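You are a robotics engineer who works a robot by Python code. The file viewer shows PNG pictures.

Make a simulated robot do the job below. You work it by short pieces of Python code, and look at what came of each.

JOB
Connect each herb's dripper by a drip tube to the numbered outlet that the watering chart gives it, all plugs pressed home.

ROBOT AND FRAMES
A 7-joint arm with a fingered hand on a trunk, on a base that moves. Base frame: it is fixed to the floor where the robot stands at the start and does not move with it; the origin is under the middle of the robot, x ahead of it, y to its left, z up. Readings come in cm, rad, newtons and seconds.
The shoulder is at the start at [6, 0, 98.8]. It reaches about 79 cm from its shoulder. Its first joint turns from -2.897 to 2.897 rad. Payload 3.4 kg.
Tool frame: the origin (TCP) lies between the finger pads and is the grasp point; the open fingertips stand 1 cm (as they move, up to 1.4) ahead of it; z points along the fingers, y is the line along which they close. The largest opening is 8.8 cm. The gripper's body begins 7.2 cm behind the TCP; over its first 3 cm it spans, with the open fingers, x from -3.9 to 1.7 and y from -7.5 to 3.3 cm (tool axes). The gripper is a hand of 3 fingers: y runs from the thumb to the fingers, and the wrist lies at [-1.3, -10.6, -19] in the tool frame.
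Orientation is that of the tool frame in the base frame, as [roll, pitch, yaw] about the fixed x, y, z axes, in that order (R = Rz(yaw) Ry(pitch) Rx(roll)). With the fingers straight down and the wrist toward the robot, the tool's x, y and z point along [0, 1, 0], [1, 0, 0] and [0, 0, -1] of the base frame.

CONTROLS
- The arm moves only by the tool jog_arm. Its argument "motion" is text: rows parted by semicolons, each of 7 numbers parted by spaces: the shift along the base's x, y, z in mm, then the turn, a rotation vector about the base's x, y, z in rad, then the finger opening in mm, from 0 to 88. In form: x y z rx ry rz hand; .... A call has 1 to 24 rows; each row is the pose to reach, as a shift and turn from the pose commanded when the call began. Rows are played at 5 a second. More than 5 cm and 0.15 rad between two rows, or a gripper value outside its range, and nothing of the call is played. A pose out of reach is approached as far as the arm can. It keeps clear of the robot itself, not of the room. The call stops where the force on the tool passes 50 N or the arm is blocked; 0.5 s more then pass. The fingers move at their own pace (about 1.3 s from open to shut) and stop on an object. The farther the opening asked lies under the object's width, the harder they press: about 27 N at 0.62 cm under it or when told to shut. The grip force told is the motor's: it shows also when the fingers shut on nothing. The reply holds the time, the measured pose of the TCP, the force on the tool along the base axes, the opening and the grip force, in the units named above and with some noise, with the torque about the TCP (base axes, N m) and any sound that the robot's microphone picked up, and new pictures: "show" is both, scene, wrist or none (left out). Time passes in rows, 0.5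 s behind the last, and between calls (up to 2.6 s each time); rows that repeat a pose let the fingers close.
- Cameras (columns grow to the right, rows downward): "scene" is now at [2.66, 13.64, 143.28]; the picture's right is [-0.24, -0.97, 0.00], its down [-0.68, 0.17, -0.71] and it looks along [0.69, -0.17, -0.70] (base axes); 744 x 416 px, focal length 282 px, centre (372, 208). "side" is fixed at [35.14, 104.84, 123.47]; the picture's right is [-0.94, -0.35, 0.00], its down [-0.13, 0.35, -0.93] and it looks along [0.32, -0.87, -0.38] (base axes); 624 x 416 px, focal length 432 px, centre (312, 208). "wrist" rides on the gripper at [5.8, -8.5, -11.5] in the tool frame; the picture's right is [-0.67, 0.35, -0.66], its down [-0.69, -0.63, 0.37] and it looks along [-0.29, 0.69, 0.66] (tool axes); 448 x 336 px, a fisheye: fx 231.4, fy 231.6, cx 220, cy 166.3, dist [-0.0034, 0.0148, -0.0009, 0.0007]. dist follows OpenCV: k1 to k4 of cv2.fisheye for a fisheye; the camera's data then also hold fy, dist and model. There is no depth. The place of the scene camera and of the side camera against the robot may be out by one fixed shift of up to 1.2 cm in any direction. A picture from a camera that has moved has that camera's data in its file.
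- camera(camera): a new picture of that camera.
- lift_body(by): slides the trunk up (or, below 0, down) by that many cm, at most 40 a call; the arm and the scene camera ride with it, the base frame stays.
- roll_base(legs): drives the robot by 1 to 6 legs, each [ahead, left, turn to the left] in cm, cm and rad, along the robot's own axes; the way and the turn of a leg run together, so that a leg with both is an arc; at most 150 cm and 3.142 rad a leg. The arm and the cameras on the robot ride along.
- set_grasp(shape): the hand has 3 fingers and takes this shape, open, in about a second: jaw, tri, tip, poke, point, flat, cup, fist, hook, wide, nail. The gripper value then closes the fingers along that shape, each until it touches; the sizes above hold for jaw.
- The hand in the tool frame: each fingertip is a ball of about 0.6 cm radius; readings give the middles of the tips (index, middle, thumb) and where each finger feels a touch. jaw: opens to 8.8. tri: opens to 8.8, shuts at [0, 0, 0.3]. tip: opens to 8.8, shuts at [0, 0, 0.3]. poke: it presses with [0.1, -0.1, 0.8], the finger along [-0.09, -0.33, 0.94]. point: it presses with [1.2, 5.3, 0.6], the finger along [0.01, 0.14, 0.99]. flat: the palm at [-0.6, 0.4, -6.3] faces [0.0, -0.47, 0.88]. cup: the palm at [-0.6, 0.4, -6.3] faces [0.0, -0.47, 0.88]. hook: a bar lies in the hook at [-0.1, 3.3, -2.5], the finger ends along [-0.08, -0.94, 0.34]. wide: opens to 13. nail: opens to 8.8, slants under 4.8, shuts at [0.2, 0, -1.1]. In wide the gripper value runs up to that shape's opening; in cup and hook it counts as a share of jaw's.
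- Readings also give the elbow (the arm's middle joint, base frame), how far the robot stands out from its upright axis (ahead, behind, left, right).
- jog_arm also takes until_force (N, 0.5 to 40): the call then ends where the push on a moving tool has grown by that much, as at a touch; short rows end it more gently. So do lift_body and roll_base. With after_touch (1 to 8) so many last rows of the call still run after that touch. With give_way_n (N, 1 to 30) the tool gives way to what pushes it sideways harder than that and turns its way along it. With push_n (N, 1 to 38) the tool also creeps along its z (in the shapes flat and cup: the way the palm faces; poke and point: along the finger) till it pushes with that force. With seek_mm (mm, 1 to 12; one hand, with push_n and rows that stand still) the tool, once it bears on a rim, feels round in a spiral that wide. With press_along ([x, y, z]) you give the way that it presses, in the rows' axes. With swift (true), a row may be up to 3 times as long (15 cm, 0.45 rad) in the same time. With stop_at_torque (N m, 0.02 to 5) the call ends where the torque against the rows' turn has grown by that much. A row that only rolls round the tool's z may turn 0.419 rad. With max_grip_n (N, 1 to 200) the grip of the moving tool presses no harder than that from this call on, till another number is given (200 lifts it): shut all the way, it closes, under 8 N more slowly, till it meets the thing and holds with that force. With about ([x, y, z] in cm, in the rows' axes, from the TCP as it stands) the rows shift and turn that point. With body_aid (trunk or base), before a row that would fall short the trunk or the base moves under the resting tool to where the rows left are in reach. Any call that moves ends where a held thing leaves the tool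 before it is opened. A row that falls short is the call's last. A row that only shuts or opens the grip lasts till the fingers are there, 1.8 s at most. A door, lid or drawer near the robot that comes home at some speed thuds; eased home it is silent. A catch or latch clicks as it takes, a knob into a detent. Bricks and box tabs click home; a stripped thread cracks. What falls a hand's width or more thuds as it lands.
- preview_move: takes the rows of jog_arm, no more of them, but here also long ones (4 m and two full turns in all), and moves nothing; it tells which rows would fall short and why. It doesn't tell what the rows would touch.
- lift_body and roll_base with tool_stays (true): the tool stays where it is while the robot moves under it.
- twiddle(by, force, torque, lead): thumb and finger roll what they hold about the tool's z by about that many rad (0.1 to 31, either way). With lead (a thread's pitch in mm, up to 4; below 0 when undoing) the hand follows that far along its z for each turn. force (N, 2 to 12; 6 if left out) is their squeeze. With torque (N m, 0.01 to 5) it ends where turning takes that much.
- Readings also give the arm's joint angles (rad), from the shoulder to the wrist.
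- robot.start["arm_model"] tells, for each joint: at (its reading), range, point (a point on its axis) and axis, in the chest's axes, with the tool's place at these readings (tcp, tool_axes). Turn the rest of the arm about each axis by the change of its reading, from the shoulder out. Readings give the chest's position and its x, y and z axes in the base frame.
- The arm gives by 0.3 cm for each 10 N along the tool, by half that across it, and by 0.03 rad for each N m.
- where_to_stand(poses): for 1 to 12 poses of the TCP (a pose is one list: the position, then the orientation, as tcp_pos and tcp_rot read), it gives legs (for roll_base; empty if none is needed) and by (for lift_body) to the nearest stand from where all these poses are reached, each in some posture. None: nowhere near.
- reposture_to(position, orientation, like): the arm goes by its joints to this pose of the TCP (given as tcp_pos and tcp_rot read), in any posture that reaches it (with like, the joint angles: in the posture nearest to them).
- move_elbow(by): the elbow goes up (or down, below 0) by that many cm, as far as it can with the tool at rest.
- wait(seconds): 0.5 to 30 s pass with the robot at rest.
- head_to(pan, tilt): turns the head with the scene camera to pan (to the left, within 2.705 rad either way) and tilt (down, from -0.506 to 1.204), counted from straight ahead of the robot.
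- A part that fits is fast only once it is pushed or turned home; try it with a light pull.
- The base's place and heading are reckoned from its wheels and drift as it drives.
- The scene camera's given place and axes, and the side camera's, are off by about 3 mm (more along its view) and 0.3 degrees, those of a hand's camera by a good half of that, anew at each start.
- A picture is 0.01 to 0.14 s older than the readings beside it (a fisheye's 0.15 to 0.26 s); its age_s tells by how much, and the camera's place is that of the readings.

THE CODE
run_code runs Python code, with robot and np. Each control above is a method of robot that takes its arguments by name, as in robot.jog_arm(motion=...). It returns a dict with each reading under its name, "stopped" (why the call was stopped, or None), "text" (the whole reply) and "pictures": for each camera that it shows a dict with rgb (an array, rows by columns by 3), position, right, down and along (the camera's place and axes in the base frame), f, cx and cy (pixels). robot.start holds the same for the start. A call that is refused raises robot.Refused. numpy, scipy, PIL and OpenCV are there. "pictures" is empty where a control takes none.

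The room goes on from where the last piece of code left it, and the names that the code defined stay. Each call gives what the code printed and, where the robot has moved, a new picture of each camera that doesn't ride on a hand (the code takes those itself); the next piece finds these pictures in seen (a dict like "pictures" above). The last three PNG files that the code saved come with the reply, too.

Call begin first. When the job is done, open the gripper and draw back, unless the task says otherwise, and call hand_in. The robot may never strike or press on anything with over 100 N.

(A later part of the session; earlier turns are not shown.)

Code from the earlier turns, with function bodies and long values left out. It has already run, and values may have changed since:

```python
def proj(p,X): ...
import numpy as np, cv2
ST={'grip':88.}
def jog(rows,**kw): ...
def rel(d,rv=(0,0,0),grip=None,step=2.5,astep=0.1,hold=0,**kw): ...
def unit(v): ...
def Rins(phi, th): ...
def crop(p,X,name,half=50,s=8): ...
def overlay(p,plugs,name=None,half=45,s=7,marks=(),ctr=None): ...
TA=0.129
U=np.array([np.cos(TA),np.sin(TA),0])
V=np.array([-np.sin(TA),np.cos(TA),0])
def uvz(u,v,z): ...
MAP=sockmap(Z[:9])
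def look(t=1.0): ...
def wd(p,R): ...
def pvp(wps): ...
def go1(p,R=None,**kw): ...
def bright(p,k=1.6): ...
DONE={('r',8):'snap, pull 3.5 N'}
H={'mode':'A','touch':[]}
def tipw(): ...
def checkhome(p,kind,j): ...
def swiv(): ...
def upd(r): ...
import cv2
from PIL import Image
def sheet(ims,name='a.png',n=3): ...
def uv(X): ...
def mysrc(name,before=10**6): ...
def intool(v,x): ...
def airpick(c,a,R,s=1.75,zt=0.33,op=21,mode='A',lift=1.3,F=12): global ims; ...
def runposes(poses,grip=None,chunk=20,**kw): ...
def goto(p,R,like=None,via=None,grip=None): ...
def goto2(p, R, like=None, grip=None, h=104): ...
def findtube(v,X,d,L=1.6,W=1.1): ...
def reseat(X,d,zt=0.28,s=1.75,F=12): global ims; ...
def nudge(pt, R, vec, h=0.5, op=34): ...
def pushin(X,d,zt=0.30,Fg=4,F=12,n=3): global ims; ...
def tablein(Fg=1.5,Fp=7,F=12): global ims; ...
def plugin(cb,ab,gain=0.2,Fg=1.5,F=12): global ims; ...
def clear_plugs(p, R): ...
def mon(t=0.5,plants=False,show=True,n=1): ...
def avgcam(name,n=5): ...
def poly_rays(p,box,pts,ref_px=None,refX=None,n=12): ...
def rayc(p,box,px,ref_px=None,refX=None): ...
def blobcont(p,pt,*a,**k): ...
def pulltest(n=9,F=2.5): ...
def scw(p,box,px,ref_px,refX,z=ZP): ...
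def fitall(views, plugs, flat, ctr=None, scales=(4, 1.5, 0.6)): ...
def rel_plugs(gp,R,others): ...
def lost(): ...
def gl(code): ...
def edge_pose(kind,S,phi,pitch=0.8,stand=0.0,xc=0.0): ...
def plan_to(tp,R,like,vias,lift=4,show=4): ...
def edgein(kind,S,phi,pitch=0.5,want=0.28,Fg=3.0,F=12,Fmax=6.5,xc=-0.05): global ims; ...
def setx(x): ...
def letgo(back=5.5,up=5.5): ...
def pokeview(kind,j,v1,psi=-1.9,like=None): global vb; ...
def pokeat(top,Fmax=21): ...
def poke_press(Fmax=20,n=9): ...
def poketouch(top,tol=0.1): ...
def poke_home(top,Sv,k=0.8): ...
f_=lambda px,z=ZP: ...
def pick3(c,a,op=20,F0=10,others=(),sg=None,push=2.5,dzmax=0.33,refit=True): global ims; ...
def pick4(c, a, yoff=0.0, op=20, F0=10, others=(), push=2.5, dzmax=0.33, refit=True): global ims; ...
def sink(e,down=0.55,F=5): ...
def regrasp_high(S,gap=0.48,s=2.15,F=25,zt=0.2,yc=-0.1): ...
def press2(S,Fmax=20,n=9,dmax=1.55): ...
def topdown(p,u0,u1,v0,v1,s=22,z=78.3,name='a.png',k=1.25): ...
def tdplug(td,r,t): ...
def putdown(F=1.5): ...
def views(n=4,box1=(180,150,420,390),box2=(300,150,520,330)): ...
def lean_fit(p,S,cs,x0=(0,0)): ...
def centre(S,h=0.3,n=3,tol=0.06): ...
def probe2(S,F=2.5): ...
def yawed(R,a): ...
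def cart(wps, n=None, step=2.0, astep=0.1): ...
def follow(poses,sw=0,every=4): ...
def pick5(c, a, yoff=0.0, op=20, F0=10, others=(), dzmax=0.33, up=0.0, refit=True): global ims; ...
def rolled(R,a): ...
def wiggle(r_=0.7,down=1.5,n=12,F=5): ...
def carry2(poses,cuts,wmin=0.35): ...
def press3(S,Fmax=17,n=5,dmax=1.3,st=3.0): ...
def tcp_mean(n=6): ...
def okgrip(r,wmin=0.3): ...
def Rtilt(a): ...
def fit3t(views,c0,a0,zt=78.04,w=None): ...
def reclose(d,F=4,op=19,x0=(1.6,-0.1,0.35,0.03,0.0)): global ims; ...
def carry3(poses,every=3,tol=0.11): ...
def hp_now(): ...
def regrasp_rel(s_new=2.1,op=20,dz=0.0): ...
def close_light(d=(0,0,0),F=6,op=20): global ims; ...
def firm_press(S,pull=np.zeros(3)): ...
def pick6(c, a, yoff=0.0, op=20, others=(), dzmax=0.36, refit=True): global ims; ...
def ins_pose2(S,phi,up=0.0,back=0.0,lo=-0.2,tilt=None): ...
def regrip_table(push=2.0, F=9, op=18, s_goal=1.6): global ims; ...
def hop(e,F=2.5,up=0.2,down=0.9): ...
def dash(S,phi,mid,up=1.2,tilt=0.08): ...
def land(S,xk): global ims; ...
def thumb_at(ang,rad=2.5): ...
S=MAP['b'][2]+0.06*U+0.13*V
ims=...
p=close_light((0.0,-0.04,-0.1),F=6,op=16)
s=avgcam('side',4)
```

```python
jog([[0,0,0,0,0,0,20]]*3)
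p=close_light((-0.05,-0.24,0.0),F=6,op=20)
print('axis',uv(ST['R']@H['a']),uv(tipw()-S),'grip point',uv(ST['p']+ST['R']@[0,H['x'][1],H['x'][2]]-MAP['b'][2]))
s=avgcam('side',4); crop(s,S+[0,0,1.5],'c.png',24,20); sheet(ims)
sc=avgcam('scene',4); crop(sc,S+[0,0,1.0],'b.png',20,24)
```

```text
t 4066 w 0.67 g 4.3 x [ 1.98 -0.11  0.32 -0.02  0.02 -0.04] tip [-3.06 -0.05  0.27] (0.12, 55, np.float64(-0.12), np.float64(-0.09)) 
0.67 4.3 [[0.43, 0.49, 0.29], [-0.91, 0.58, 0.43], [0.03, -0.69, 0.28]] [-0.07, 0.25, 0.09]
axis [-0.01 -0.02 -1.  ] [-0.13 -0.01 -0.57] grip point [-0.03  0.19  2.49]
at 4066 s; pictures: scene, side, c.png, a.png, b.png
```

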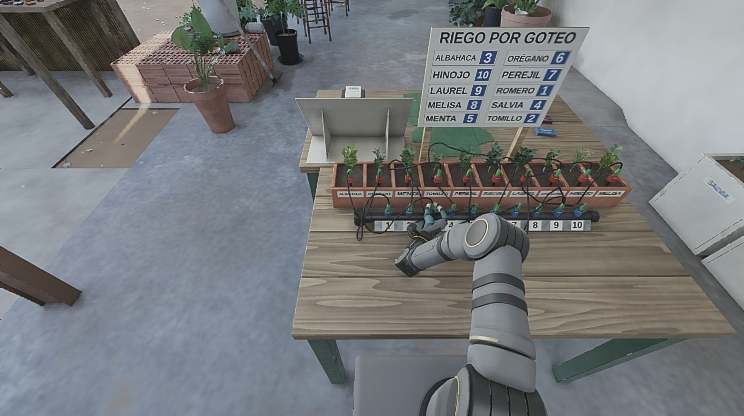

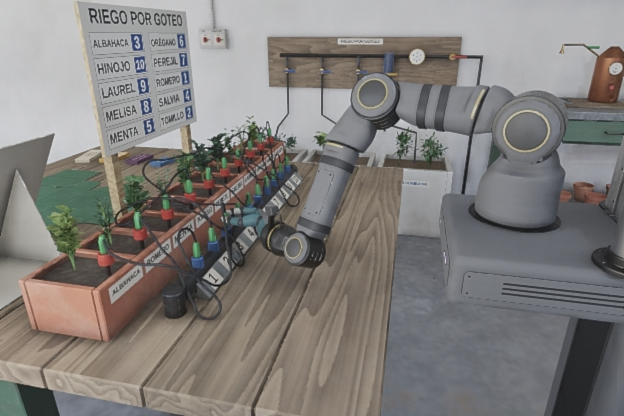

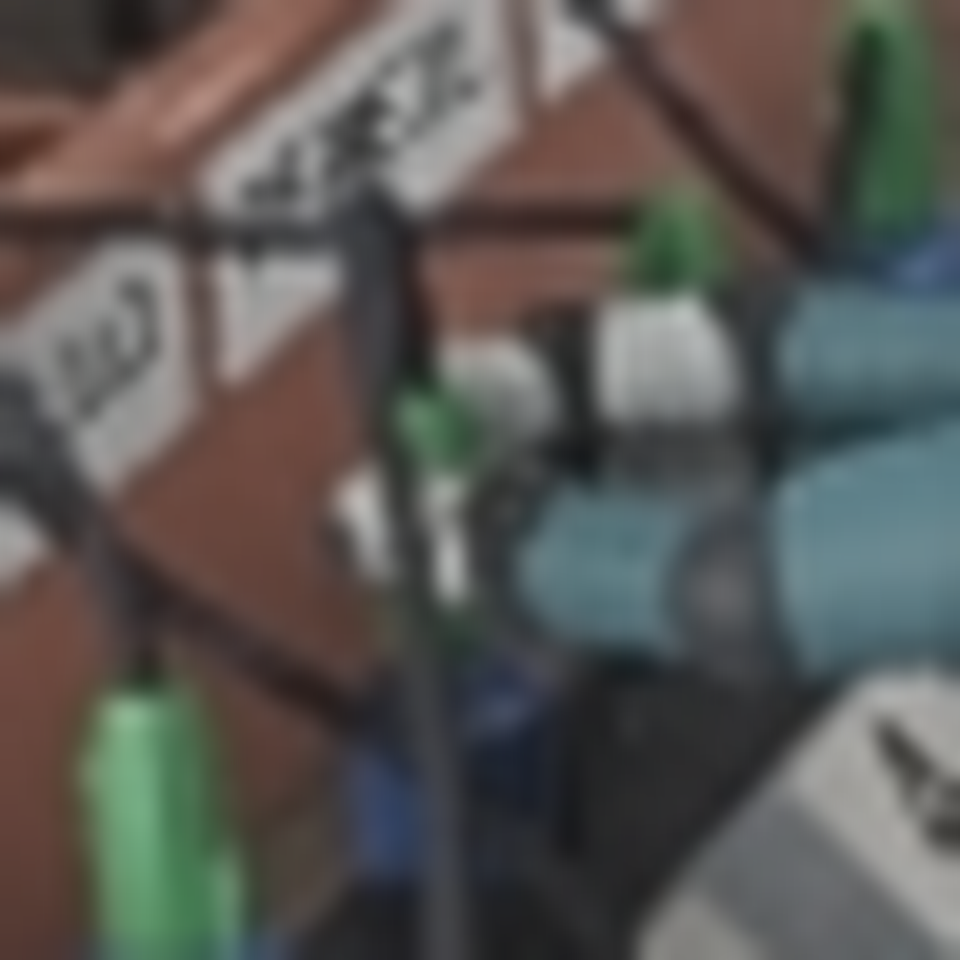

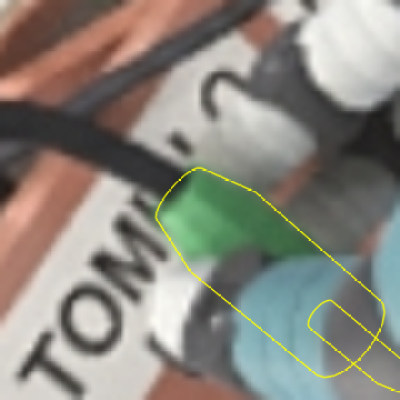

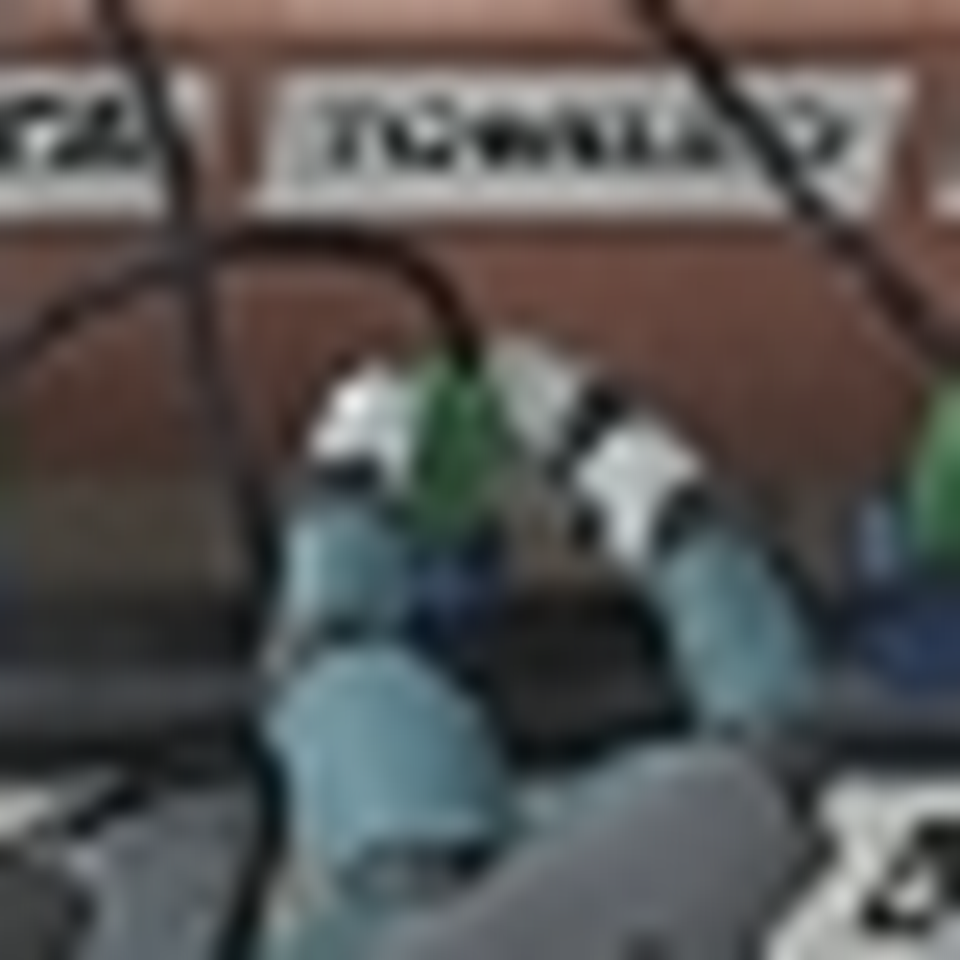

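```python
ims=[]
ok=firm_press(S,pull=-0.15*V+0.04*U)
s=avgcam('side',4); crop(s,S+[0,0,1.5],'c.png',24,20); p=look(0.5); sheet([intool(p,H['x'][:5])])
```

```text
0.35 21.9 [[0.49, 0.55, 0.32], [-0.92, 0.62, 0.36], [-0.16, -0.58, 0.27]] [-0.05, -0.26, 3.23]
pulled [-0.13, 0.38, 6.33] [[0.47, 0.48, 0.34], [-0.99, 0.49, 0.32], [0.03, -0.61, 0.31]]
  press [-0.49 -0.46  8.42] depth 0.71 0.36 [[0.59, 0.44, 0.39], [-1.0, 0.5, 0.29], [-0.02, -0.65, 0.33]]
  press [-0.4  -0.56 11.66] depth 0.76 0.38 [[0.6, 0.5, 0.34], [-0.99, 0.47, 0.28], [0.06, -0.64, 0.3]]
   ** heard snap 4071.9
  press [-0.47 -0.81 10.01] depth 1.12 0.38 [[0.51, 0.53, 0.3], [-1.08, 0.55, 0.34], [0.11, -0.6, 0.29]]
snap True
at 4073 s; pictures: scene, side, c.png, a.png
```

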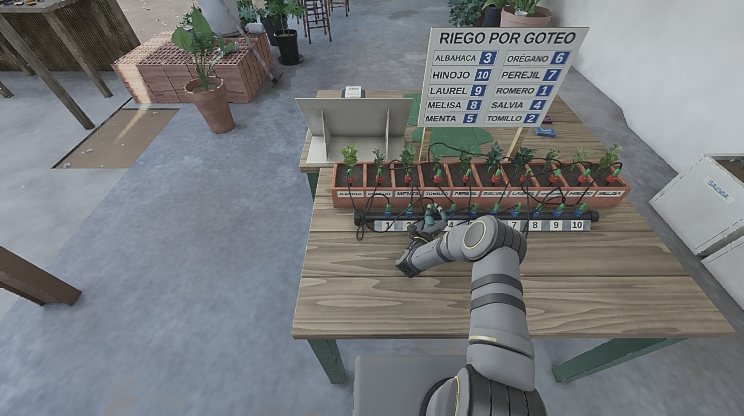

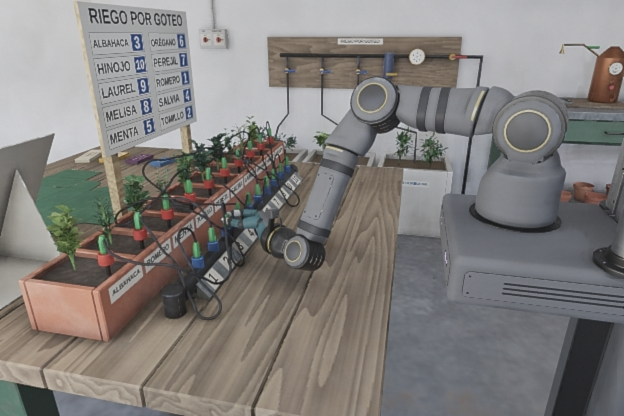

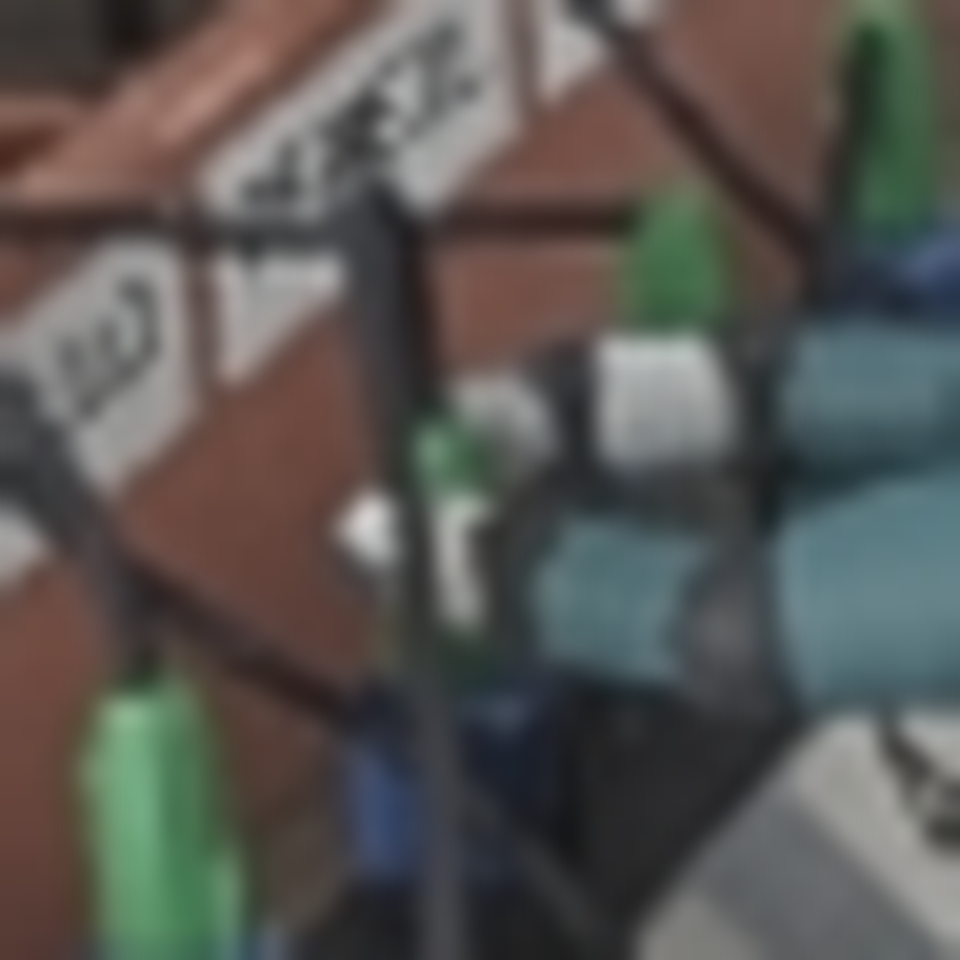

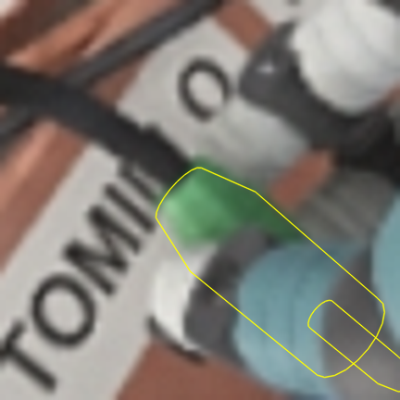

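```python
fz=max(0,ST['r']['mean force'][2]-2); jog([[0,0,fz*0.25,0,0,0,0],[0,0,fz*0.4,0,0,0,0]]); jog([[0,0,0,0,0,0,20]]*3)
hd=unit(ST['R'][:,2]*[1,1,0]); r=rel(-hd*4.5+[0,0,0.6],step=0.6,until_force=4); v=look(0.5); ims=[overlay(bright(v,1.3),[],half=80,s=4,ctr=MAP['b'][2]+[0,0,2])]; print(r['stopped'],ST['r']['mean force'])
if not r['stopped']:
    rel([0,0,6]-hd*1.5,step=1.5); p=look(0.8); ims.append(checkhome(p,'b',2)); DONE[('b',2)]='snap'
sheet(ims); s=avgcam('side',5); crop(s,uvz(88,28,86),'c.png',85,6); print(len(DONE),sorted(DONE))
print(mysrc('register'))
```

```text
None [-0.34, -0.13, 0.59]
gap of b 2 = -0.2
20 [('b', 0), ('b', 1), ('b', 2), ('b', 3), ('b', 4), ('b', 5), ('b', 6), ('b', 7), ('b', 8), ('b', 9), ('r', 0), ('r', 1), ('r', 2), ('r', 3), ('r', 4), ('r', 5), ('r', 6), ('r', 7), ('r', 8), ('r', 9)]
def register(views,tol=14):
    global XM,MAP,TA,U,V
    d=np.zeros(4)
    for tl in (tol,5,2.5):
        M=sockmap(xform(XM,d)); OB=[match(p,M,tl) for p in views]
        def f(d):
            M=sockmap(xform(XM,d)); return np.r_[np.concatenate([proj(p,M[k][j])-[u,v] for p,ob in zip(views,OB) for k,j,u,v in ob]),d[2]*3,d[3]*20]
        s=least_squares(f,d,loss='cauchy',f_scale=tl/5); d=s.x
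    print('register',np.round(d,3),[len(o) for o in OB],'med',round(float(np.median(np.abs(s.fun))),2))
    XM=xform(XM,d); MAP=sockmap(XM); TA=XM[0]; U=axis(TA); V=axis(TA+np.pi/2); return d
at 4081 s; pictures: scene, side, a.png, c.png
```

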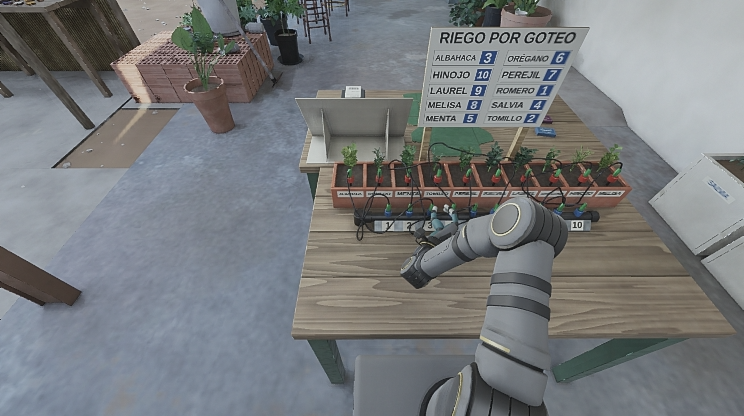

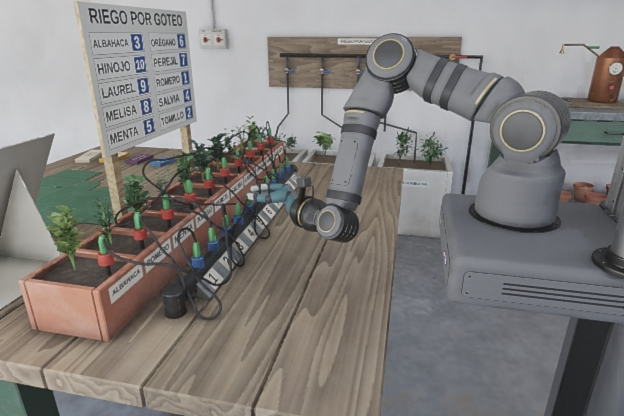

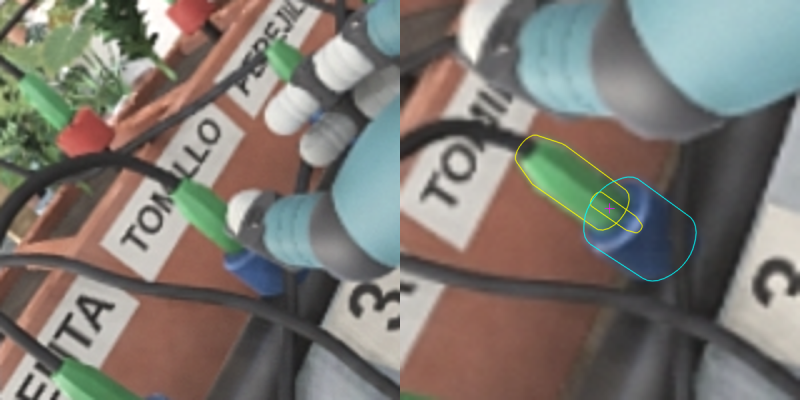

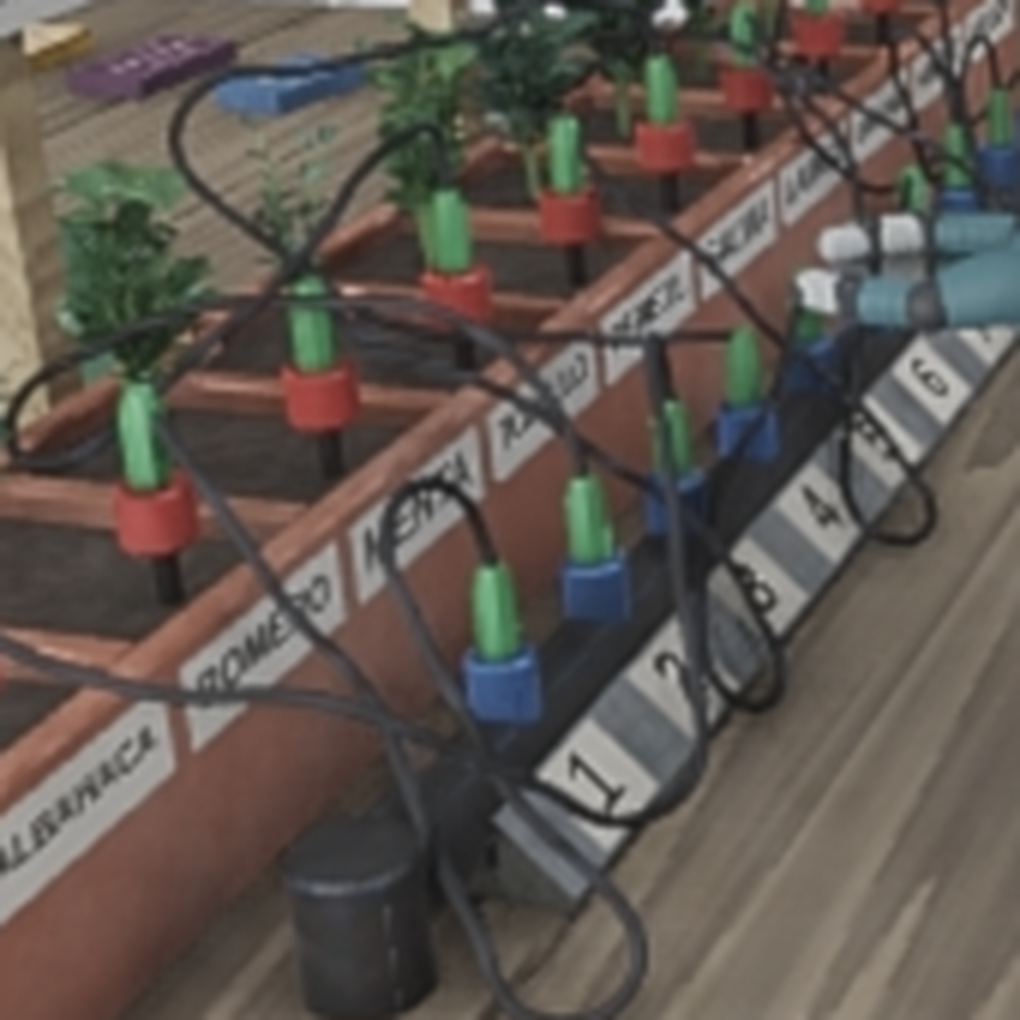

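```python
R=Rins(TA,0.05); go1(uvz(73,20,92),R,grip=10)
VS=[44,36,28,20,12,4,-4,-12,-20,-27]
wp=[(uvz(73,v_,90),Rins(TA-(0.0 if v_>-10 else 0.12),0.05)) for v_ in VS]
print([round(wd(p_,R_),1) for p_,R_ in wp]); print(pvp(wp))
FV=[]
for p_,R_ in wp:
    go1(p_,R_); look(0.6); fr=[look(0.5) for i in range(3)]; v=dict(fr[-1]); v['rgb']=np.mean([np.asarray(f['rgb'],float) for f in fr],0).astype(np.uint8); FV.append(v)
print(ST['q'],swiv())
Image.fromarray(np.vstack([np.hstack([np.asarray(bright(v,1.2)['rgb']) for v in FV[i:i+3]]) for i in (0,3,6)])).save('a.png')
```

```text
[45.3, 40.0, 35.8, 32.9, 31.9, 32.9, 35.6, 39.5, 44.4, 49.3]
every row is in reach
[ 0.56  1.36 -0.55  1.32  0.06 -1.01  2.05] -0.5911251761930472
at 4118 s; pictures: scene, side, a.png
```

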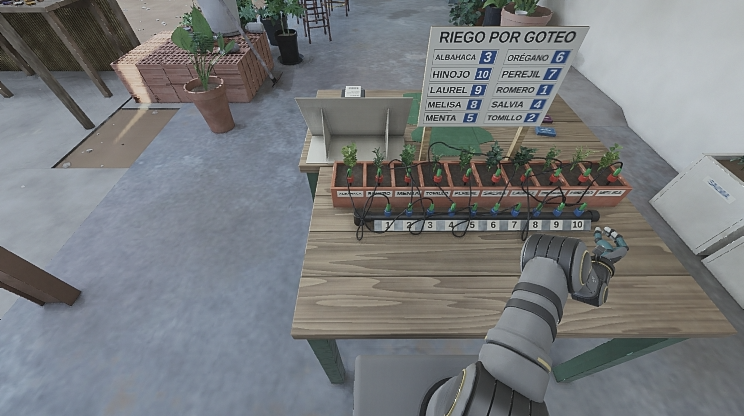

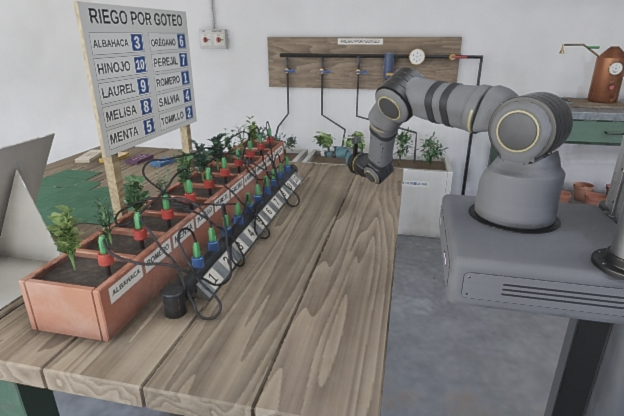

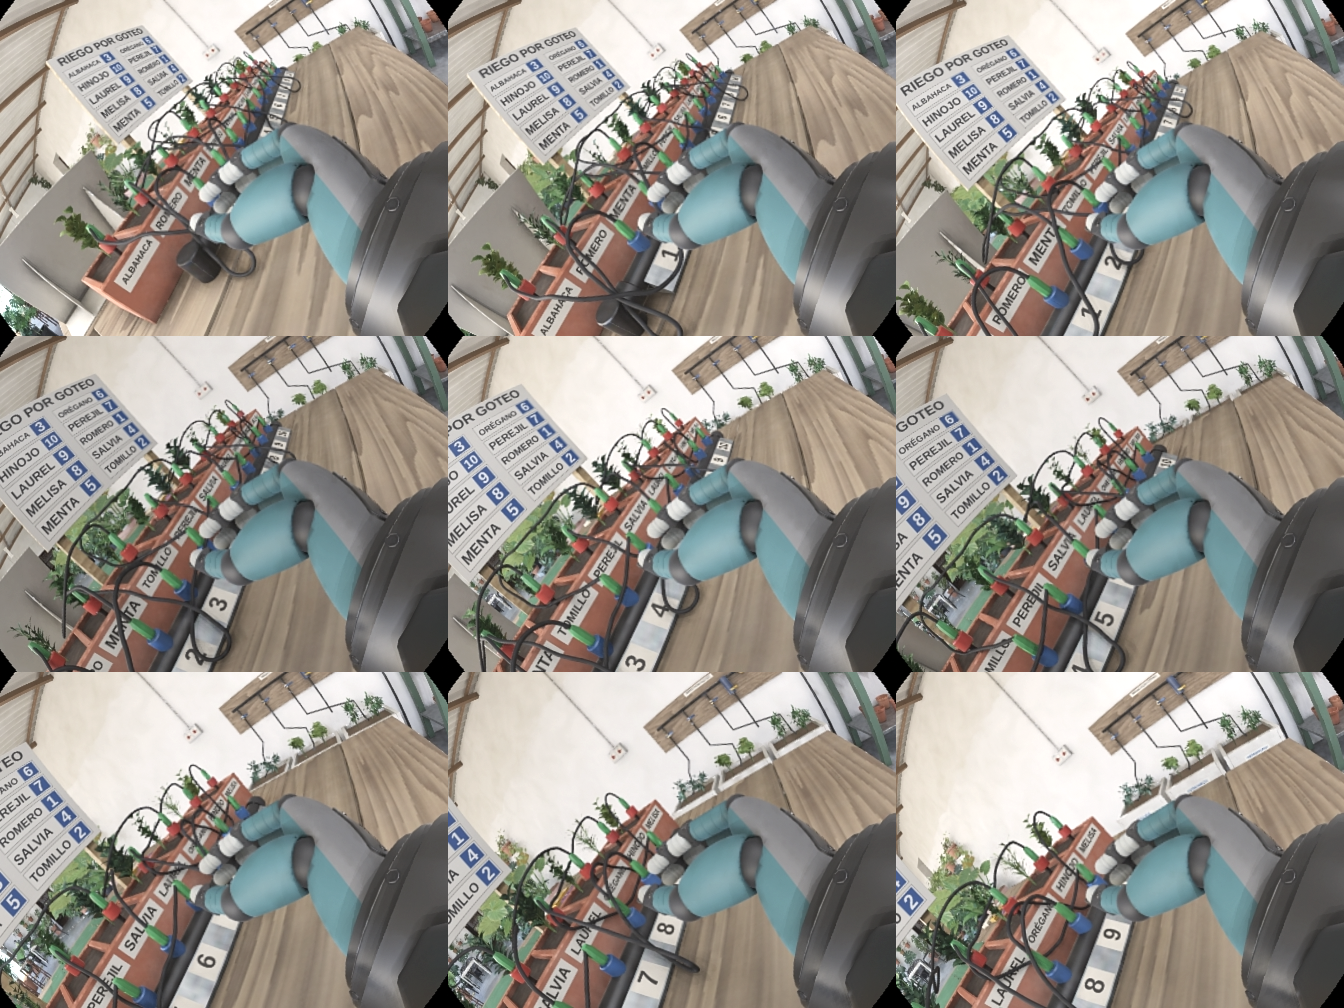

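```python
handpoly=np.array([[186,228],[196,185],[235,150],[280,120],[325,135],[380,170],[448,140],[448,336],[345,336],[335,262],[305,222],[240,255]],np.float32)
def upright(v,S,sc=34):
    d=unit((S-v['position'])*[1,1,0]); e=np.array([d[1],-d[0],0])
    xs=np.arange(-2.1,2.1,1/sc); zs=np.arange(4.4,-2.6,-1/sc); XX,ZZ=np.meshgrid(xs,zs)
    X=S+XX.reshape(-1,1)*e+ZZ.reshape(-1,1)*np.array([0,0,1.]); q=np.asarray(proj(v,X),np.float32).reshape(XX.shape+(2,))
    im=cv2.remap(np.asarray(bright(v,1.25)['rgb']),q[...,0],q[...,1],cv2.INTER_CUBIC)
    for z in (0,2.96):
        y=int((4.4-z)*sc); cv2.line(im,(0,y),(14,y),(255,255,0),1); cv2.line(im,(im.shape[1]-14,y),(im.shape[1],y),(255,255,0),1)
    return im
def bestviews(S):
    out=[]
    for v in FV:
        qs=[proj(v,S+[0,0,z]) for z in (-2,0,3.3)]
        if all(8<q[0]<440 and 8<q[1]<328 and cv2.pointPolygonTest(handpoly,(float(q[0]),float(q[1])),True)<-6 and np.hypot(q[0]-220,q[1]-166)<245 for q in qs): out.append((np.linalg.norm(S-v['position']),v))
    out.sort(key=lambda x:x[0]); return out
for k,name in (('r','a.png'),('b','b.png')):
    rows=[[],[]]
    for j in range(10):
        B=bestviews(MAP[k][j]); print(k,j,[round(b[0]) for b in B[:2]],end='; ')
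        for i in range(2):
            im=upright(B[min(i,len(B)-1)][1],MAP[k][j]); cv2.putText(im,k+str(j),(3,16),0,0.55,(255,255,0),1); rows[i].append(im)
    Image.fromarray(np.vstack([np.hstack(r_) for r_ in rows])).save(name)
```

```text
r 0 [34, 35]; r 1 [34, 35]; r 2 [34, 34]; r 3 [34, 34]; r 4 [34, 35]; r 5 [33, 35]; r 6 [33, 35]; r 7 [34, 36]; r 8 [37, 41]; r 9 [42, 47]; b 0 [28, 29]; b 1 [27, 30]; b 2 [27, 29]; b 3 [27, 28]; b 4 [28, 48]; b 5 [28, 54]; b 6 [27, 54]; b 7 [27, 30]; b 8 [27, 30]; b 9 [29, 51];
at 4118 s; pictures: a.png, b.png
```

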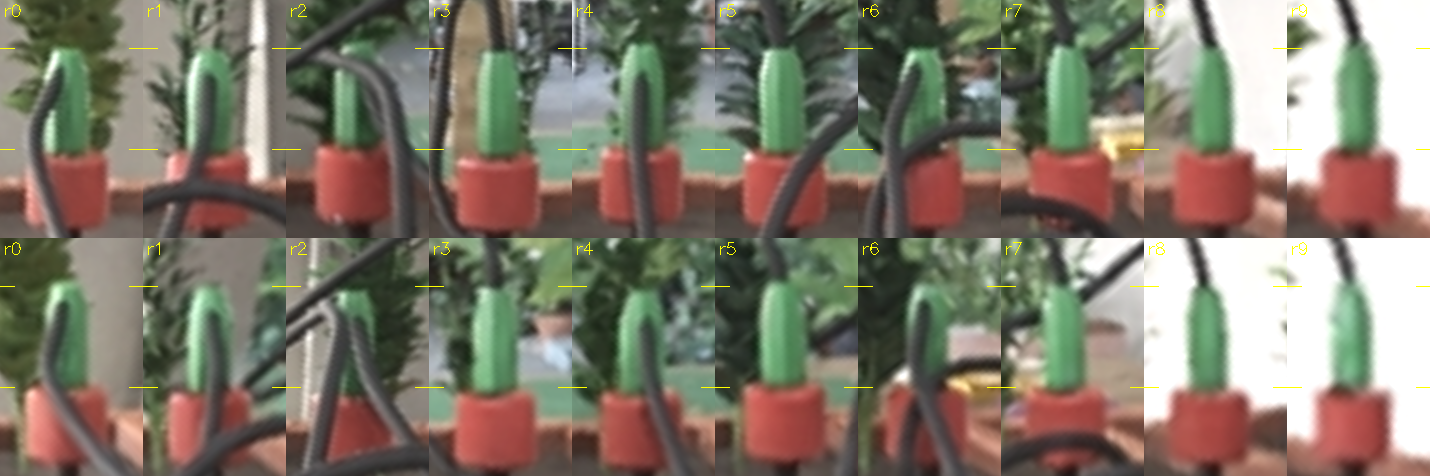

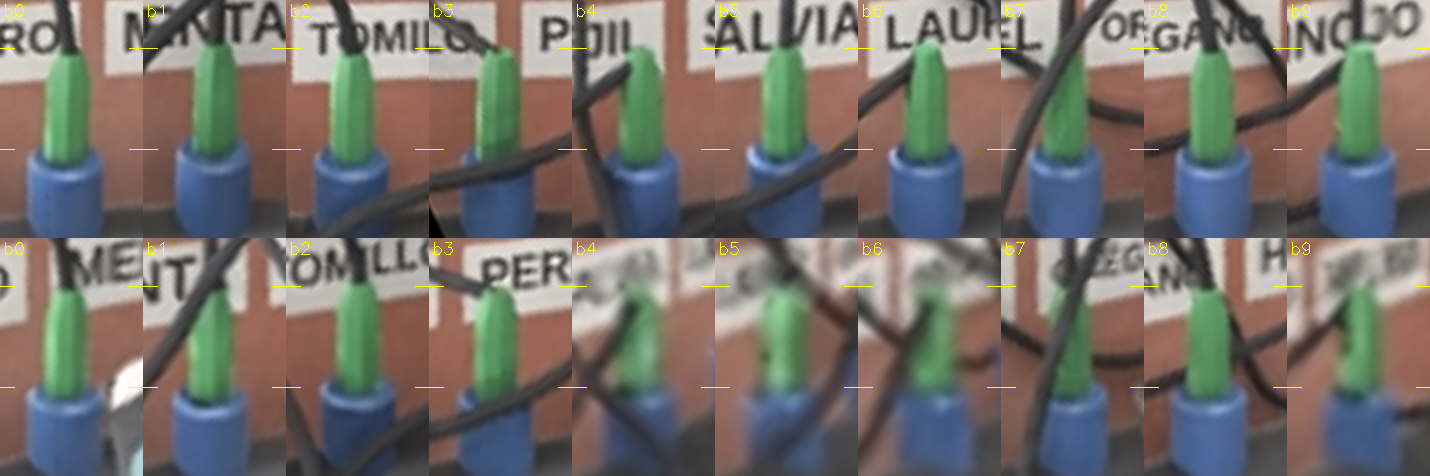

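```python
r = go1(uvz(66,-5,100),ST['R'],grip=80)
try:
    print(r['text'][:900])
except Exception as e:
    print(r, e)
r = robot.wait(seconds=1.0)
print(r['text'][:1200])
```

```text
time_s: 4121.1
tcp_pos: [66.08, 3.45, 100.14]
tcp_rot: [-3.115, -1.524, -0.029]
wrist_force: [-0.5, 0.4, 0.8]
moment: [0.01, 0.0, 0.01]
width: 8.0
grip_force: 0.0
shape: jaw
fingertips: [[0.44, 4.61, 0.35], [-0.92, 4.46, 0.23], [-0.01, -4.69, 0.19]]
joint angles: [0.028, 0.667, -0.562, 2.449, 0.258, -1.34, 1.84]
elbow: [44.63, 25.63, 128.44]
joints allow a turn about the tool's z of: [1.047, -1.92]
trunk travel left (down, up): [-57.2, 1.8]
robot x, y, heading: [20.72, 24.91, 0.12]
stands out: [44.7, 27.9, 26.6, 33.0]
chest position: [20.12, 25.17, 109.77]
chest axes: [[0.9928, 0.1195, 0.0003], [-0.1195, 0.9928, -0.0003], [-0.0003, 0.0002, 1.0]]
head pan, tilt: [0.0, 0.852]
time_s: 4122.1
tcp_pos: [66.08, 3.45, 100.14]
tcp_rot: [-3.115, -1.524, -0.028]
wrist_force: [-0.4, -0.4, -0.3]
mean force: [0.27, -0.07, 0.02]
moment: [0.0, 0.01, 0.02]
width: 8.0
grip_force: 0.2
shape: jaw
fingertips: [[0.44, 4.61, 0.35], [-0.92, 4.46, 0.23], [-0.01, -4.69, 0.19]]
joint angles: [0.028, 0.667, -0.562, 2.449, 0.257, -1.342, 1.84]
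elbow: [44.63, 25.63, 128.44]
trunk travel left (down, up): [-57.2, 1.8]
robot x, y, heading: [20.72, 24.91, 0.12]
stands out: [44.7, 27.9, 26.6, 33.0]
chest position: [20.12, 25.17, 109.77]
chest axes: [[0.9928, 0.1195, 0.0003], [-0.1195, 0.9928, -0.0003], [-0.0003, 0.0002, 1.0]]
head pan, tilt: [0.0, 0.852]
at 4122 s; pictures: scene, side
```

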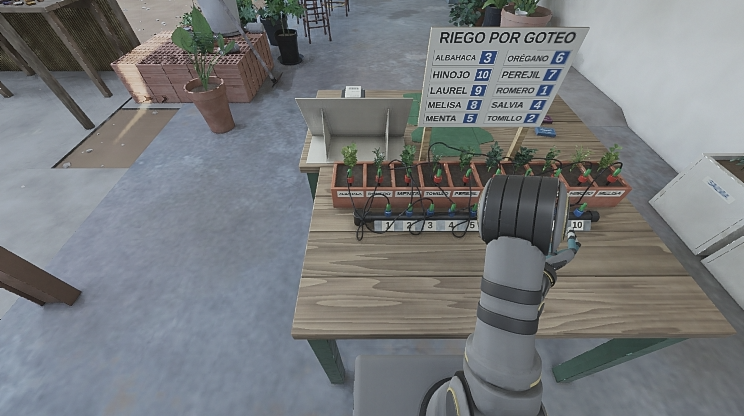

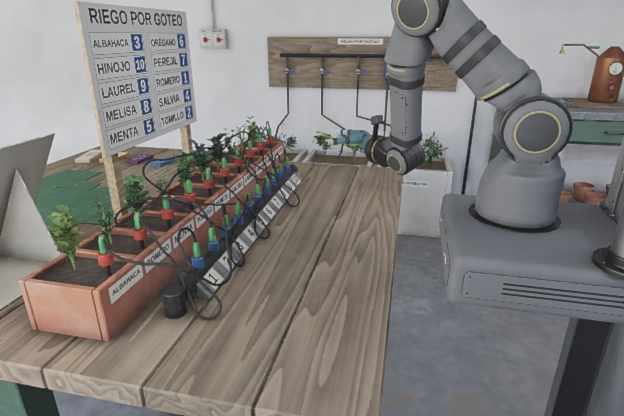

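```python
from PIL import Image
a = robot.camera(camera='side')['pictures']['side']['rgb']
Image.fromarray(np.asarray(a)[100:340,10:330]).resize((1280,960),Image.LANCZOS).save('fin_side.png')
b = robot.camera(camera='scene')['pictures']['scene']['rgb']
Image.fromarray(np.asarray(b)[20:260,320:650]).resize((1320,960),Image.LANCZOS).save('fin_scene.png')
c = robot.camera(camera='wrist')['pictures']['wrist']['rgb']
Image.fromarray(np.asarray(c)).resize((1120,840),Image.LANCZOS).save('fin_wrist.png')
```

```text
at 4122 s; pictures: fin_side.png, fin_scene.png, fin_wrist.png
```

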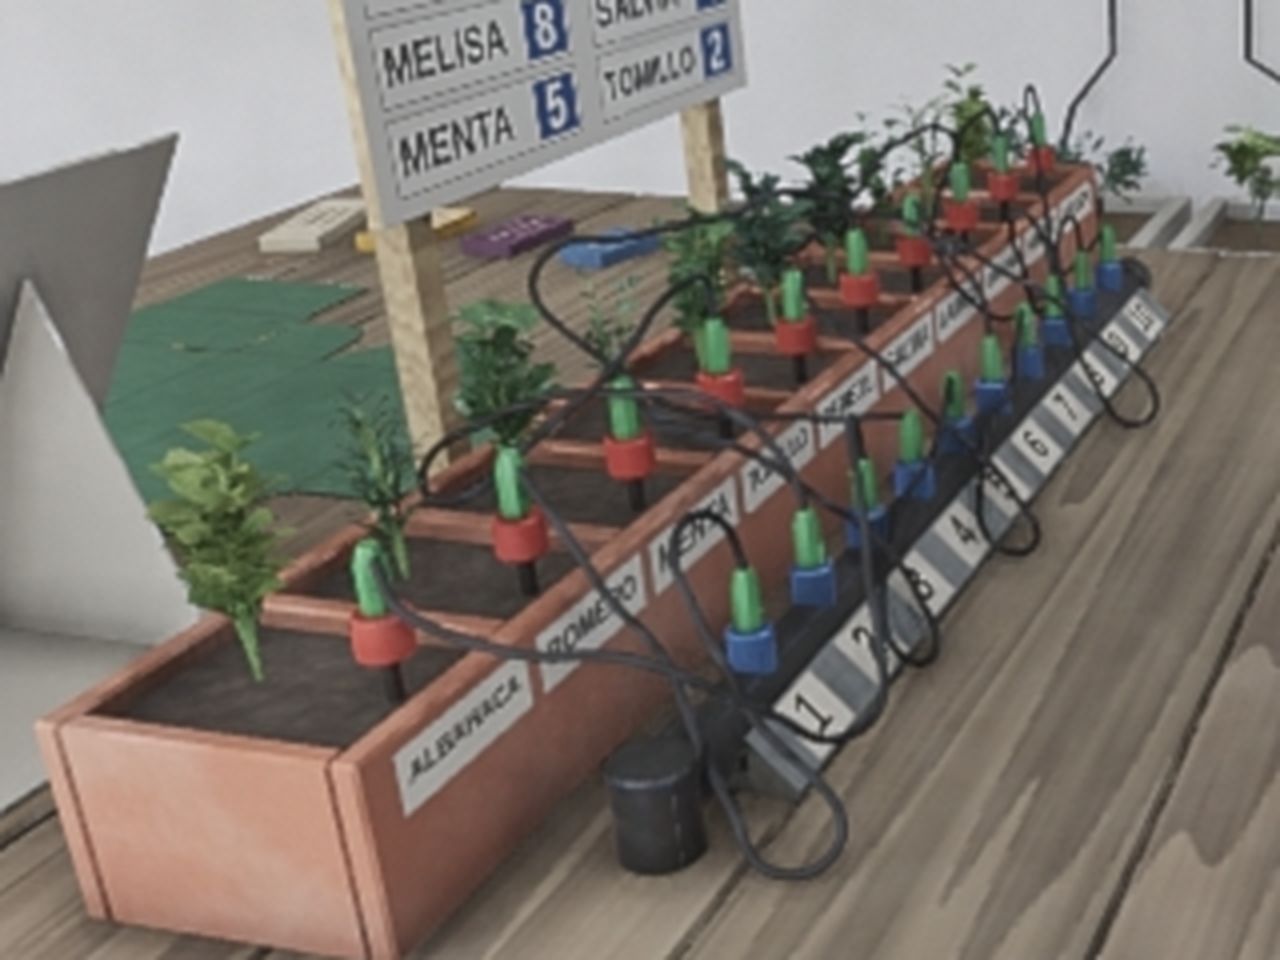

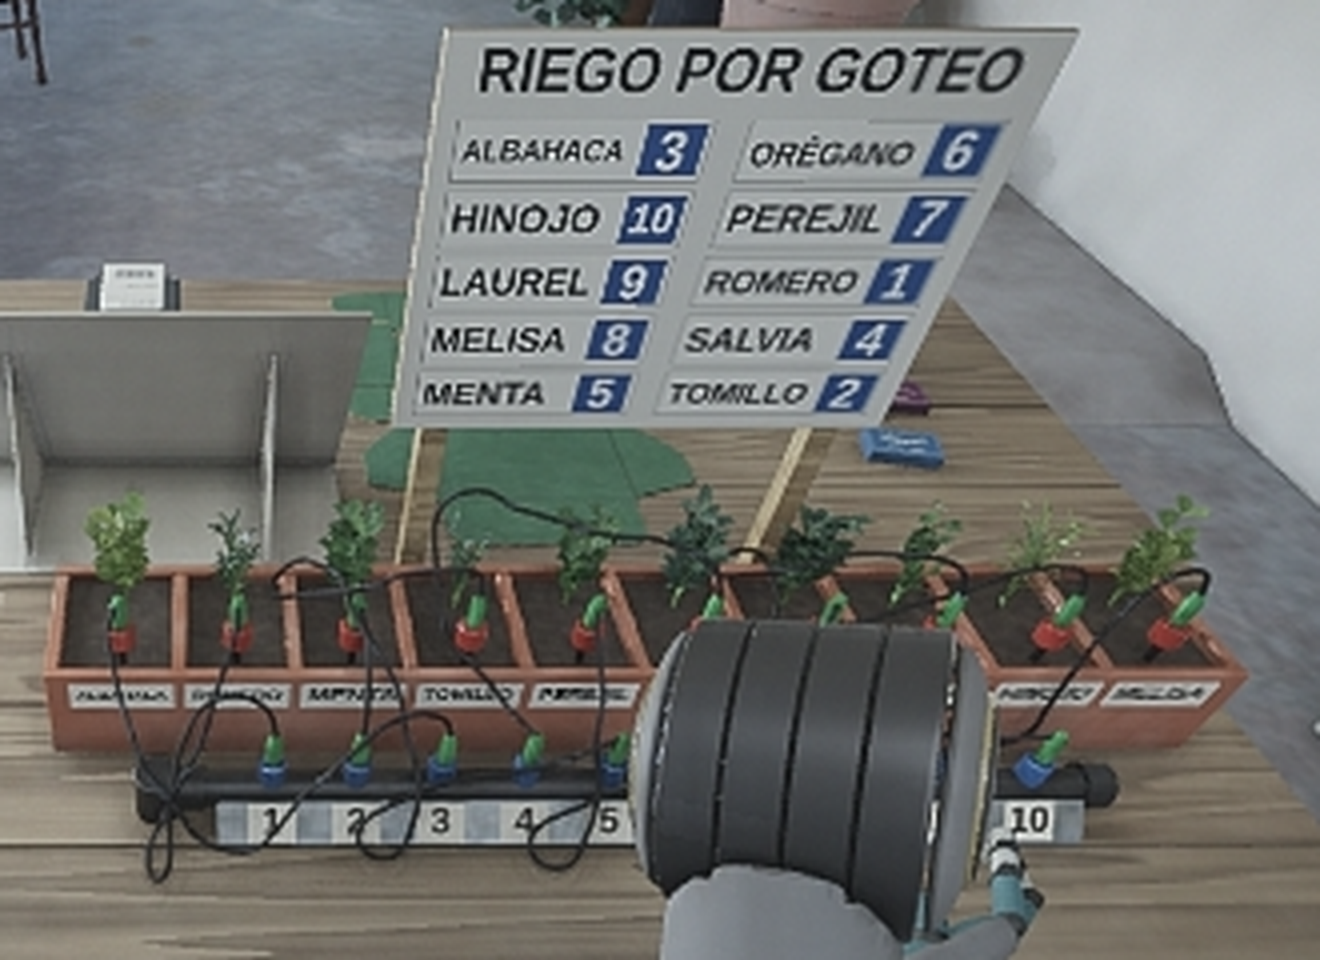

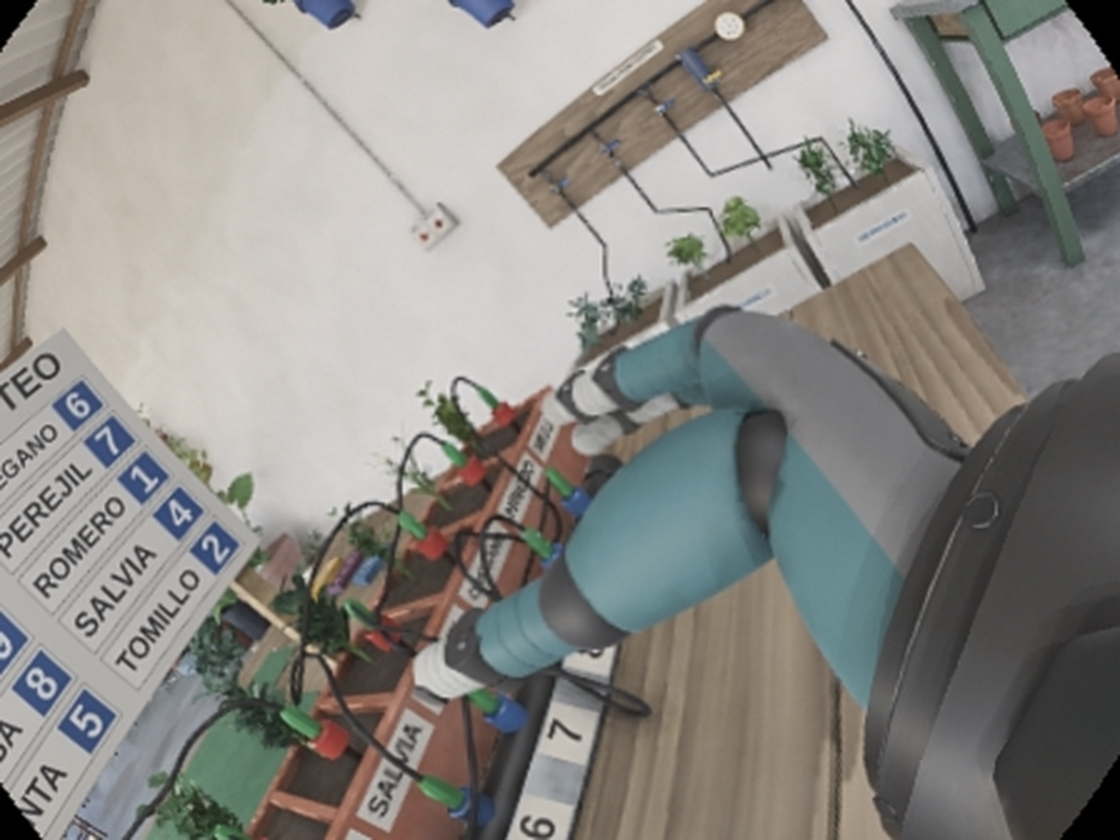

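Request:
hand_in()

```text
Handed in.
```

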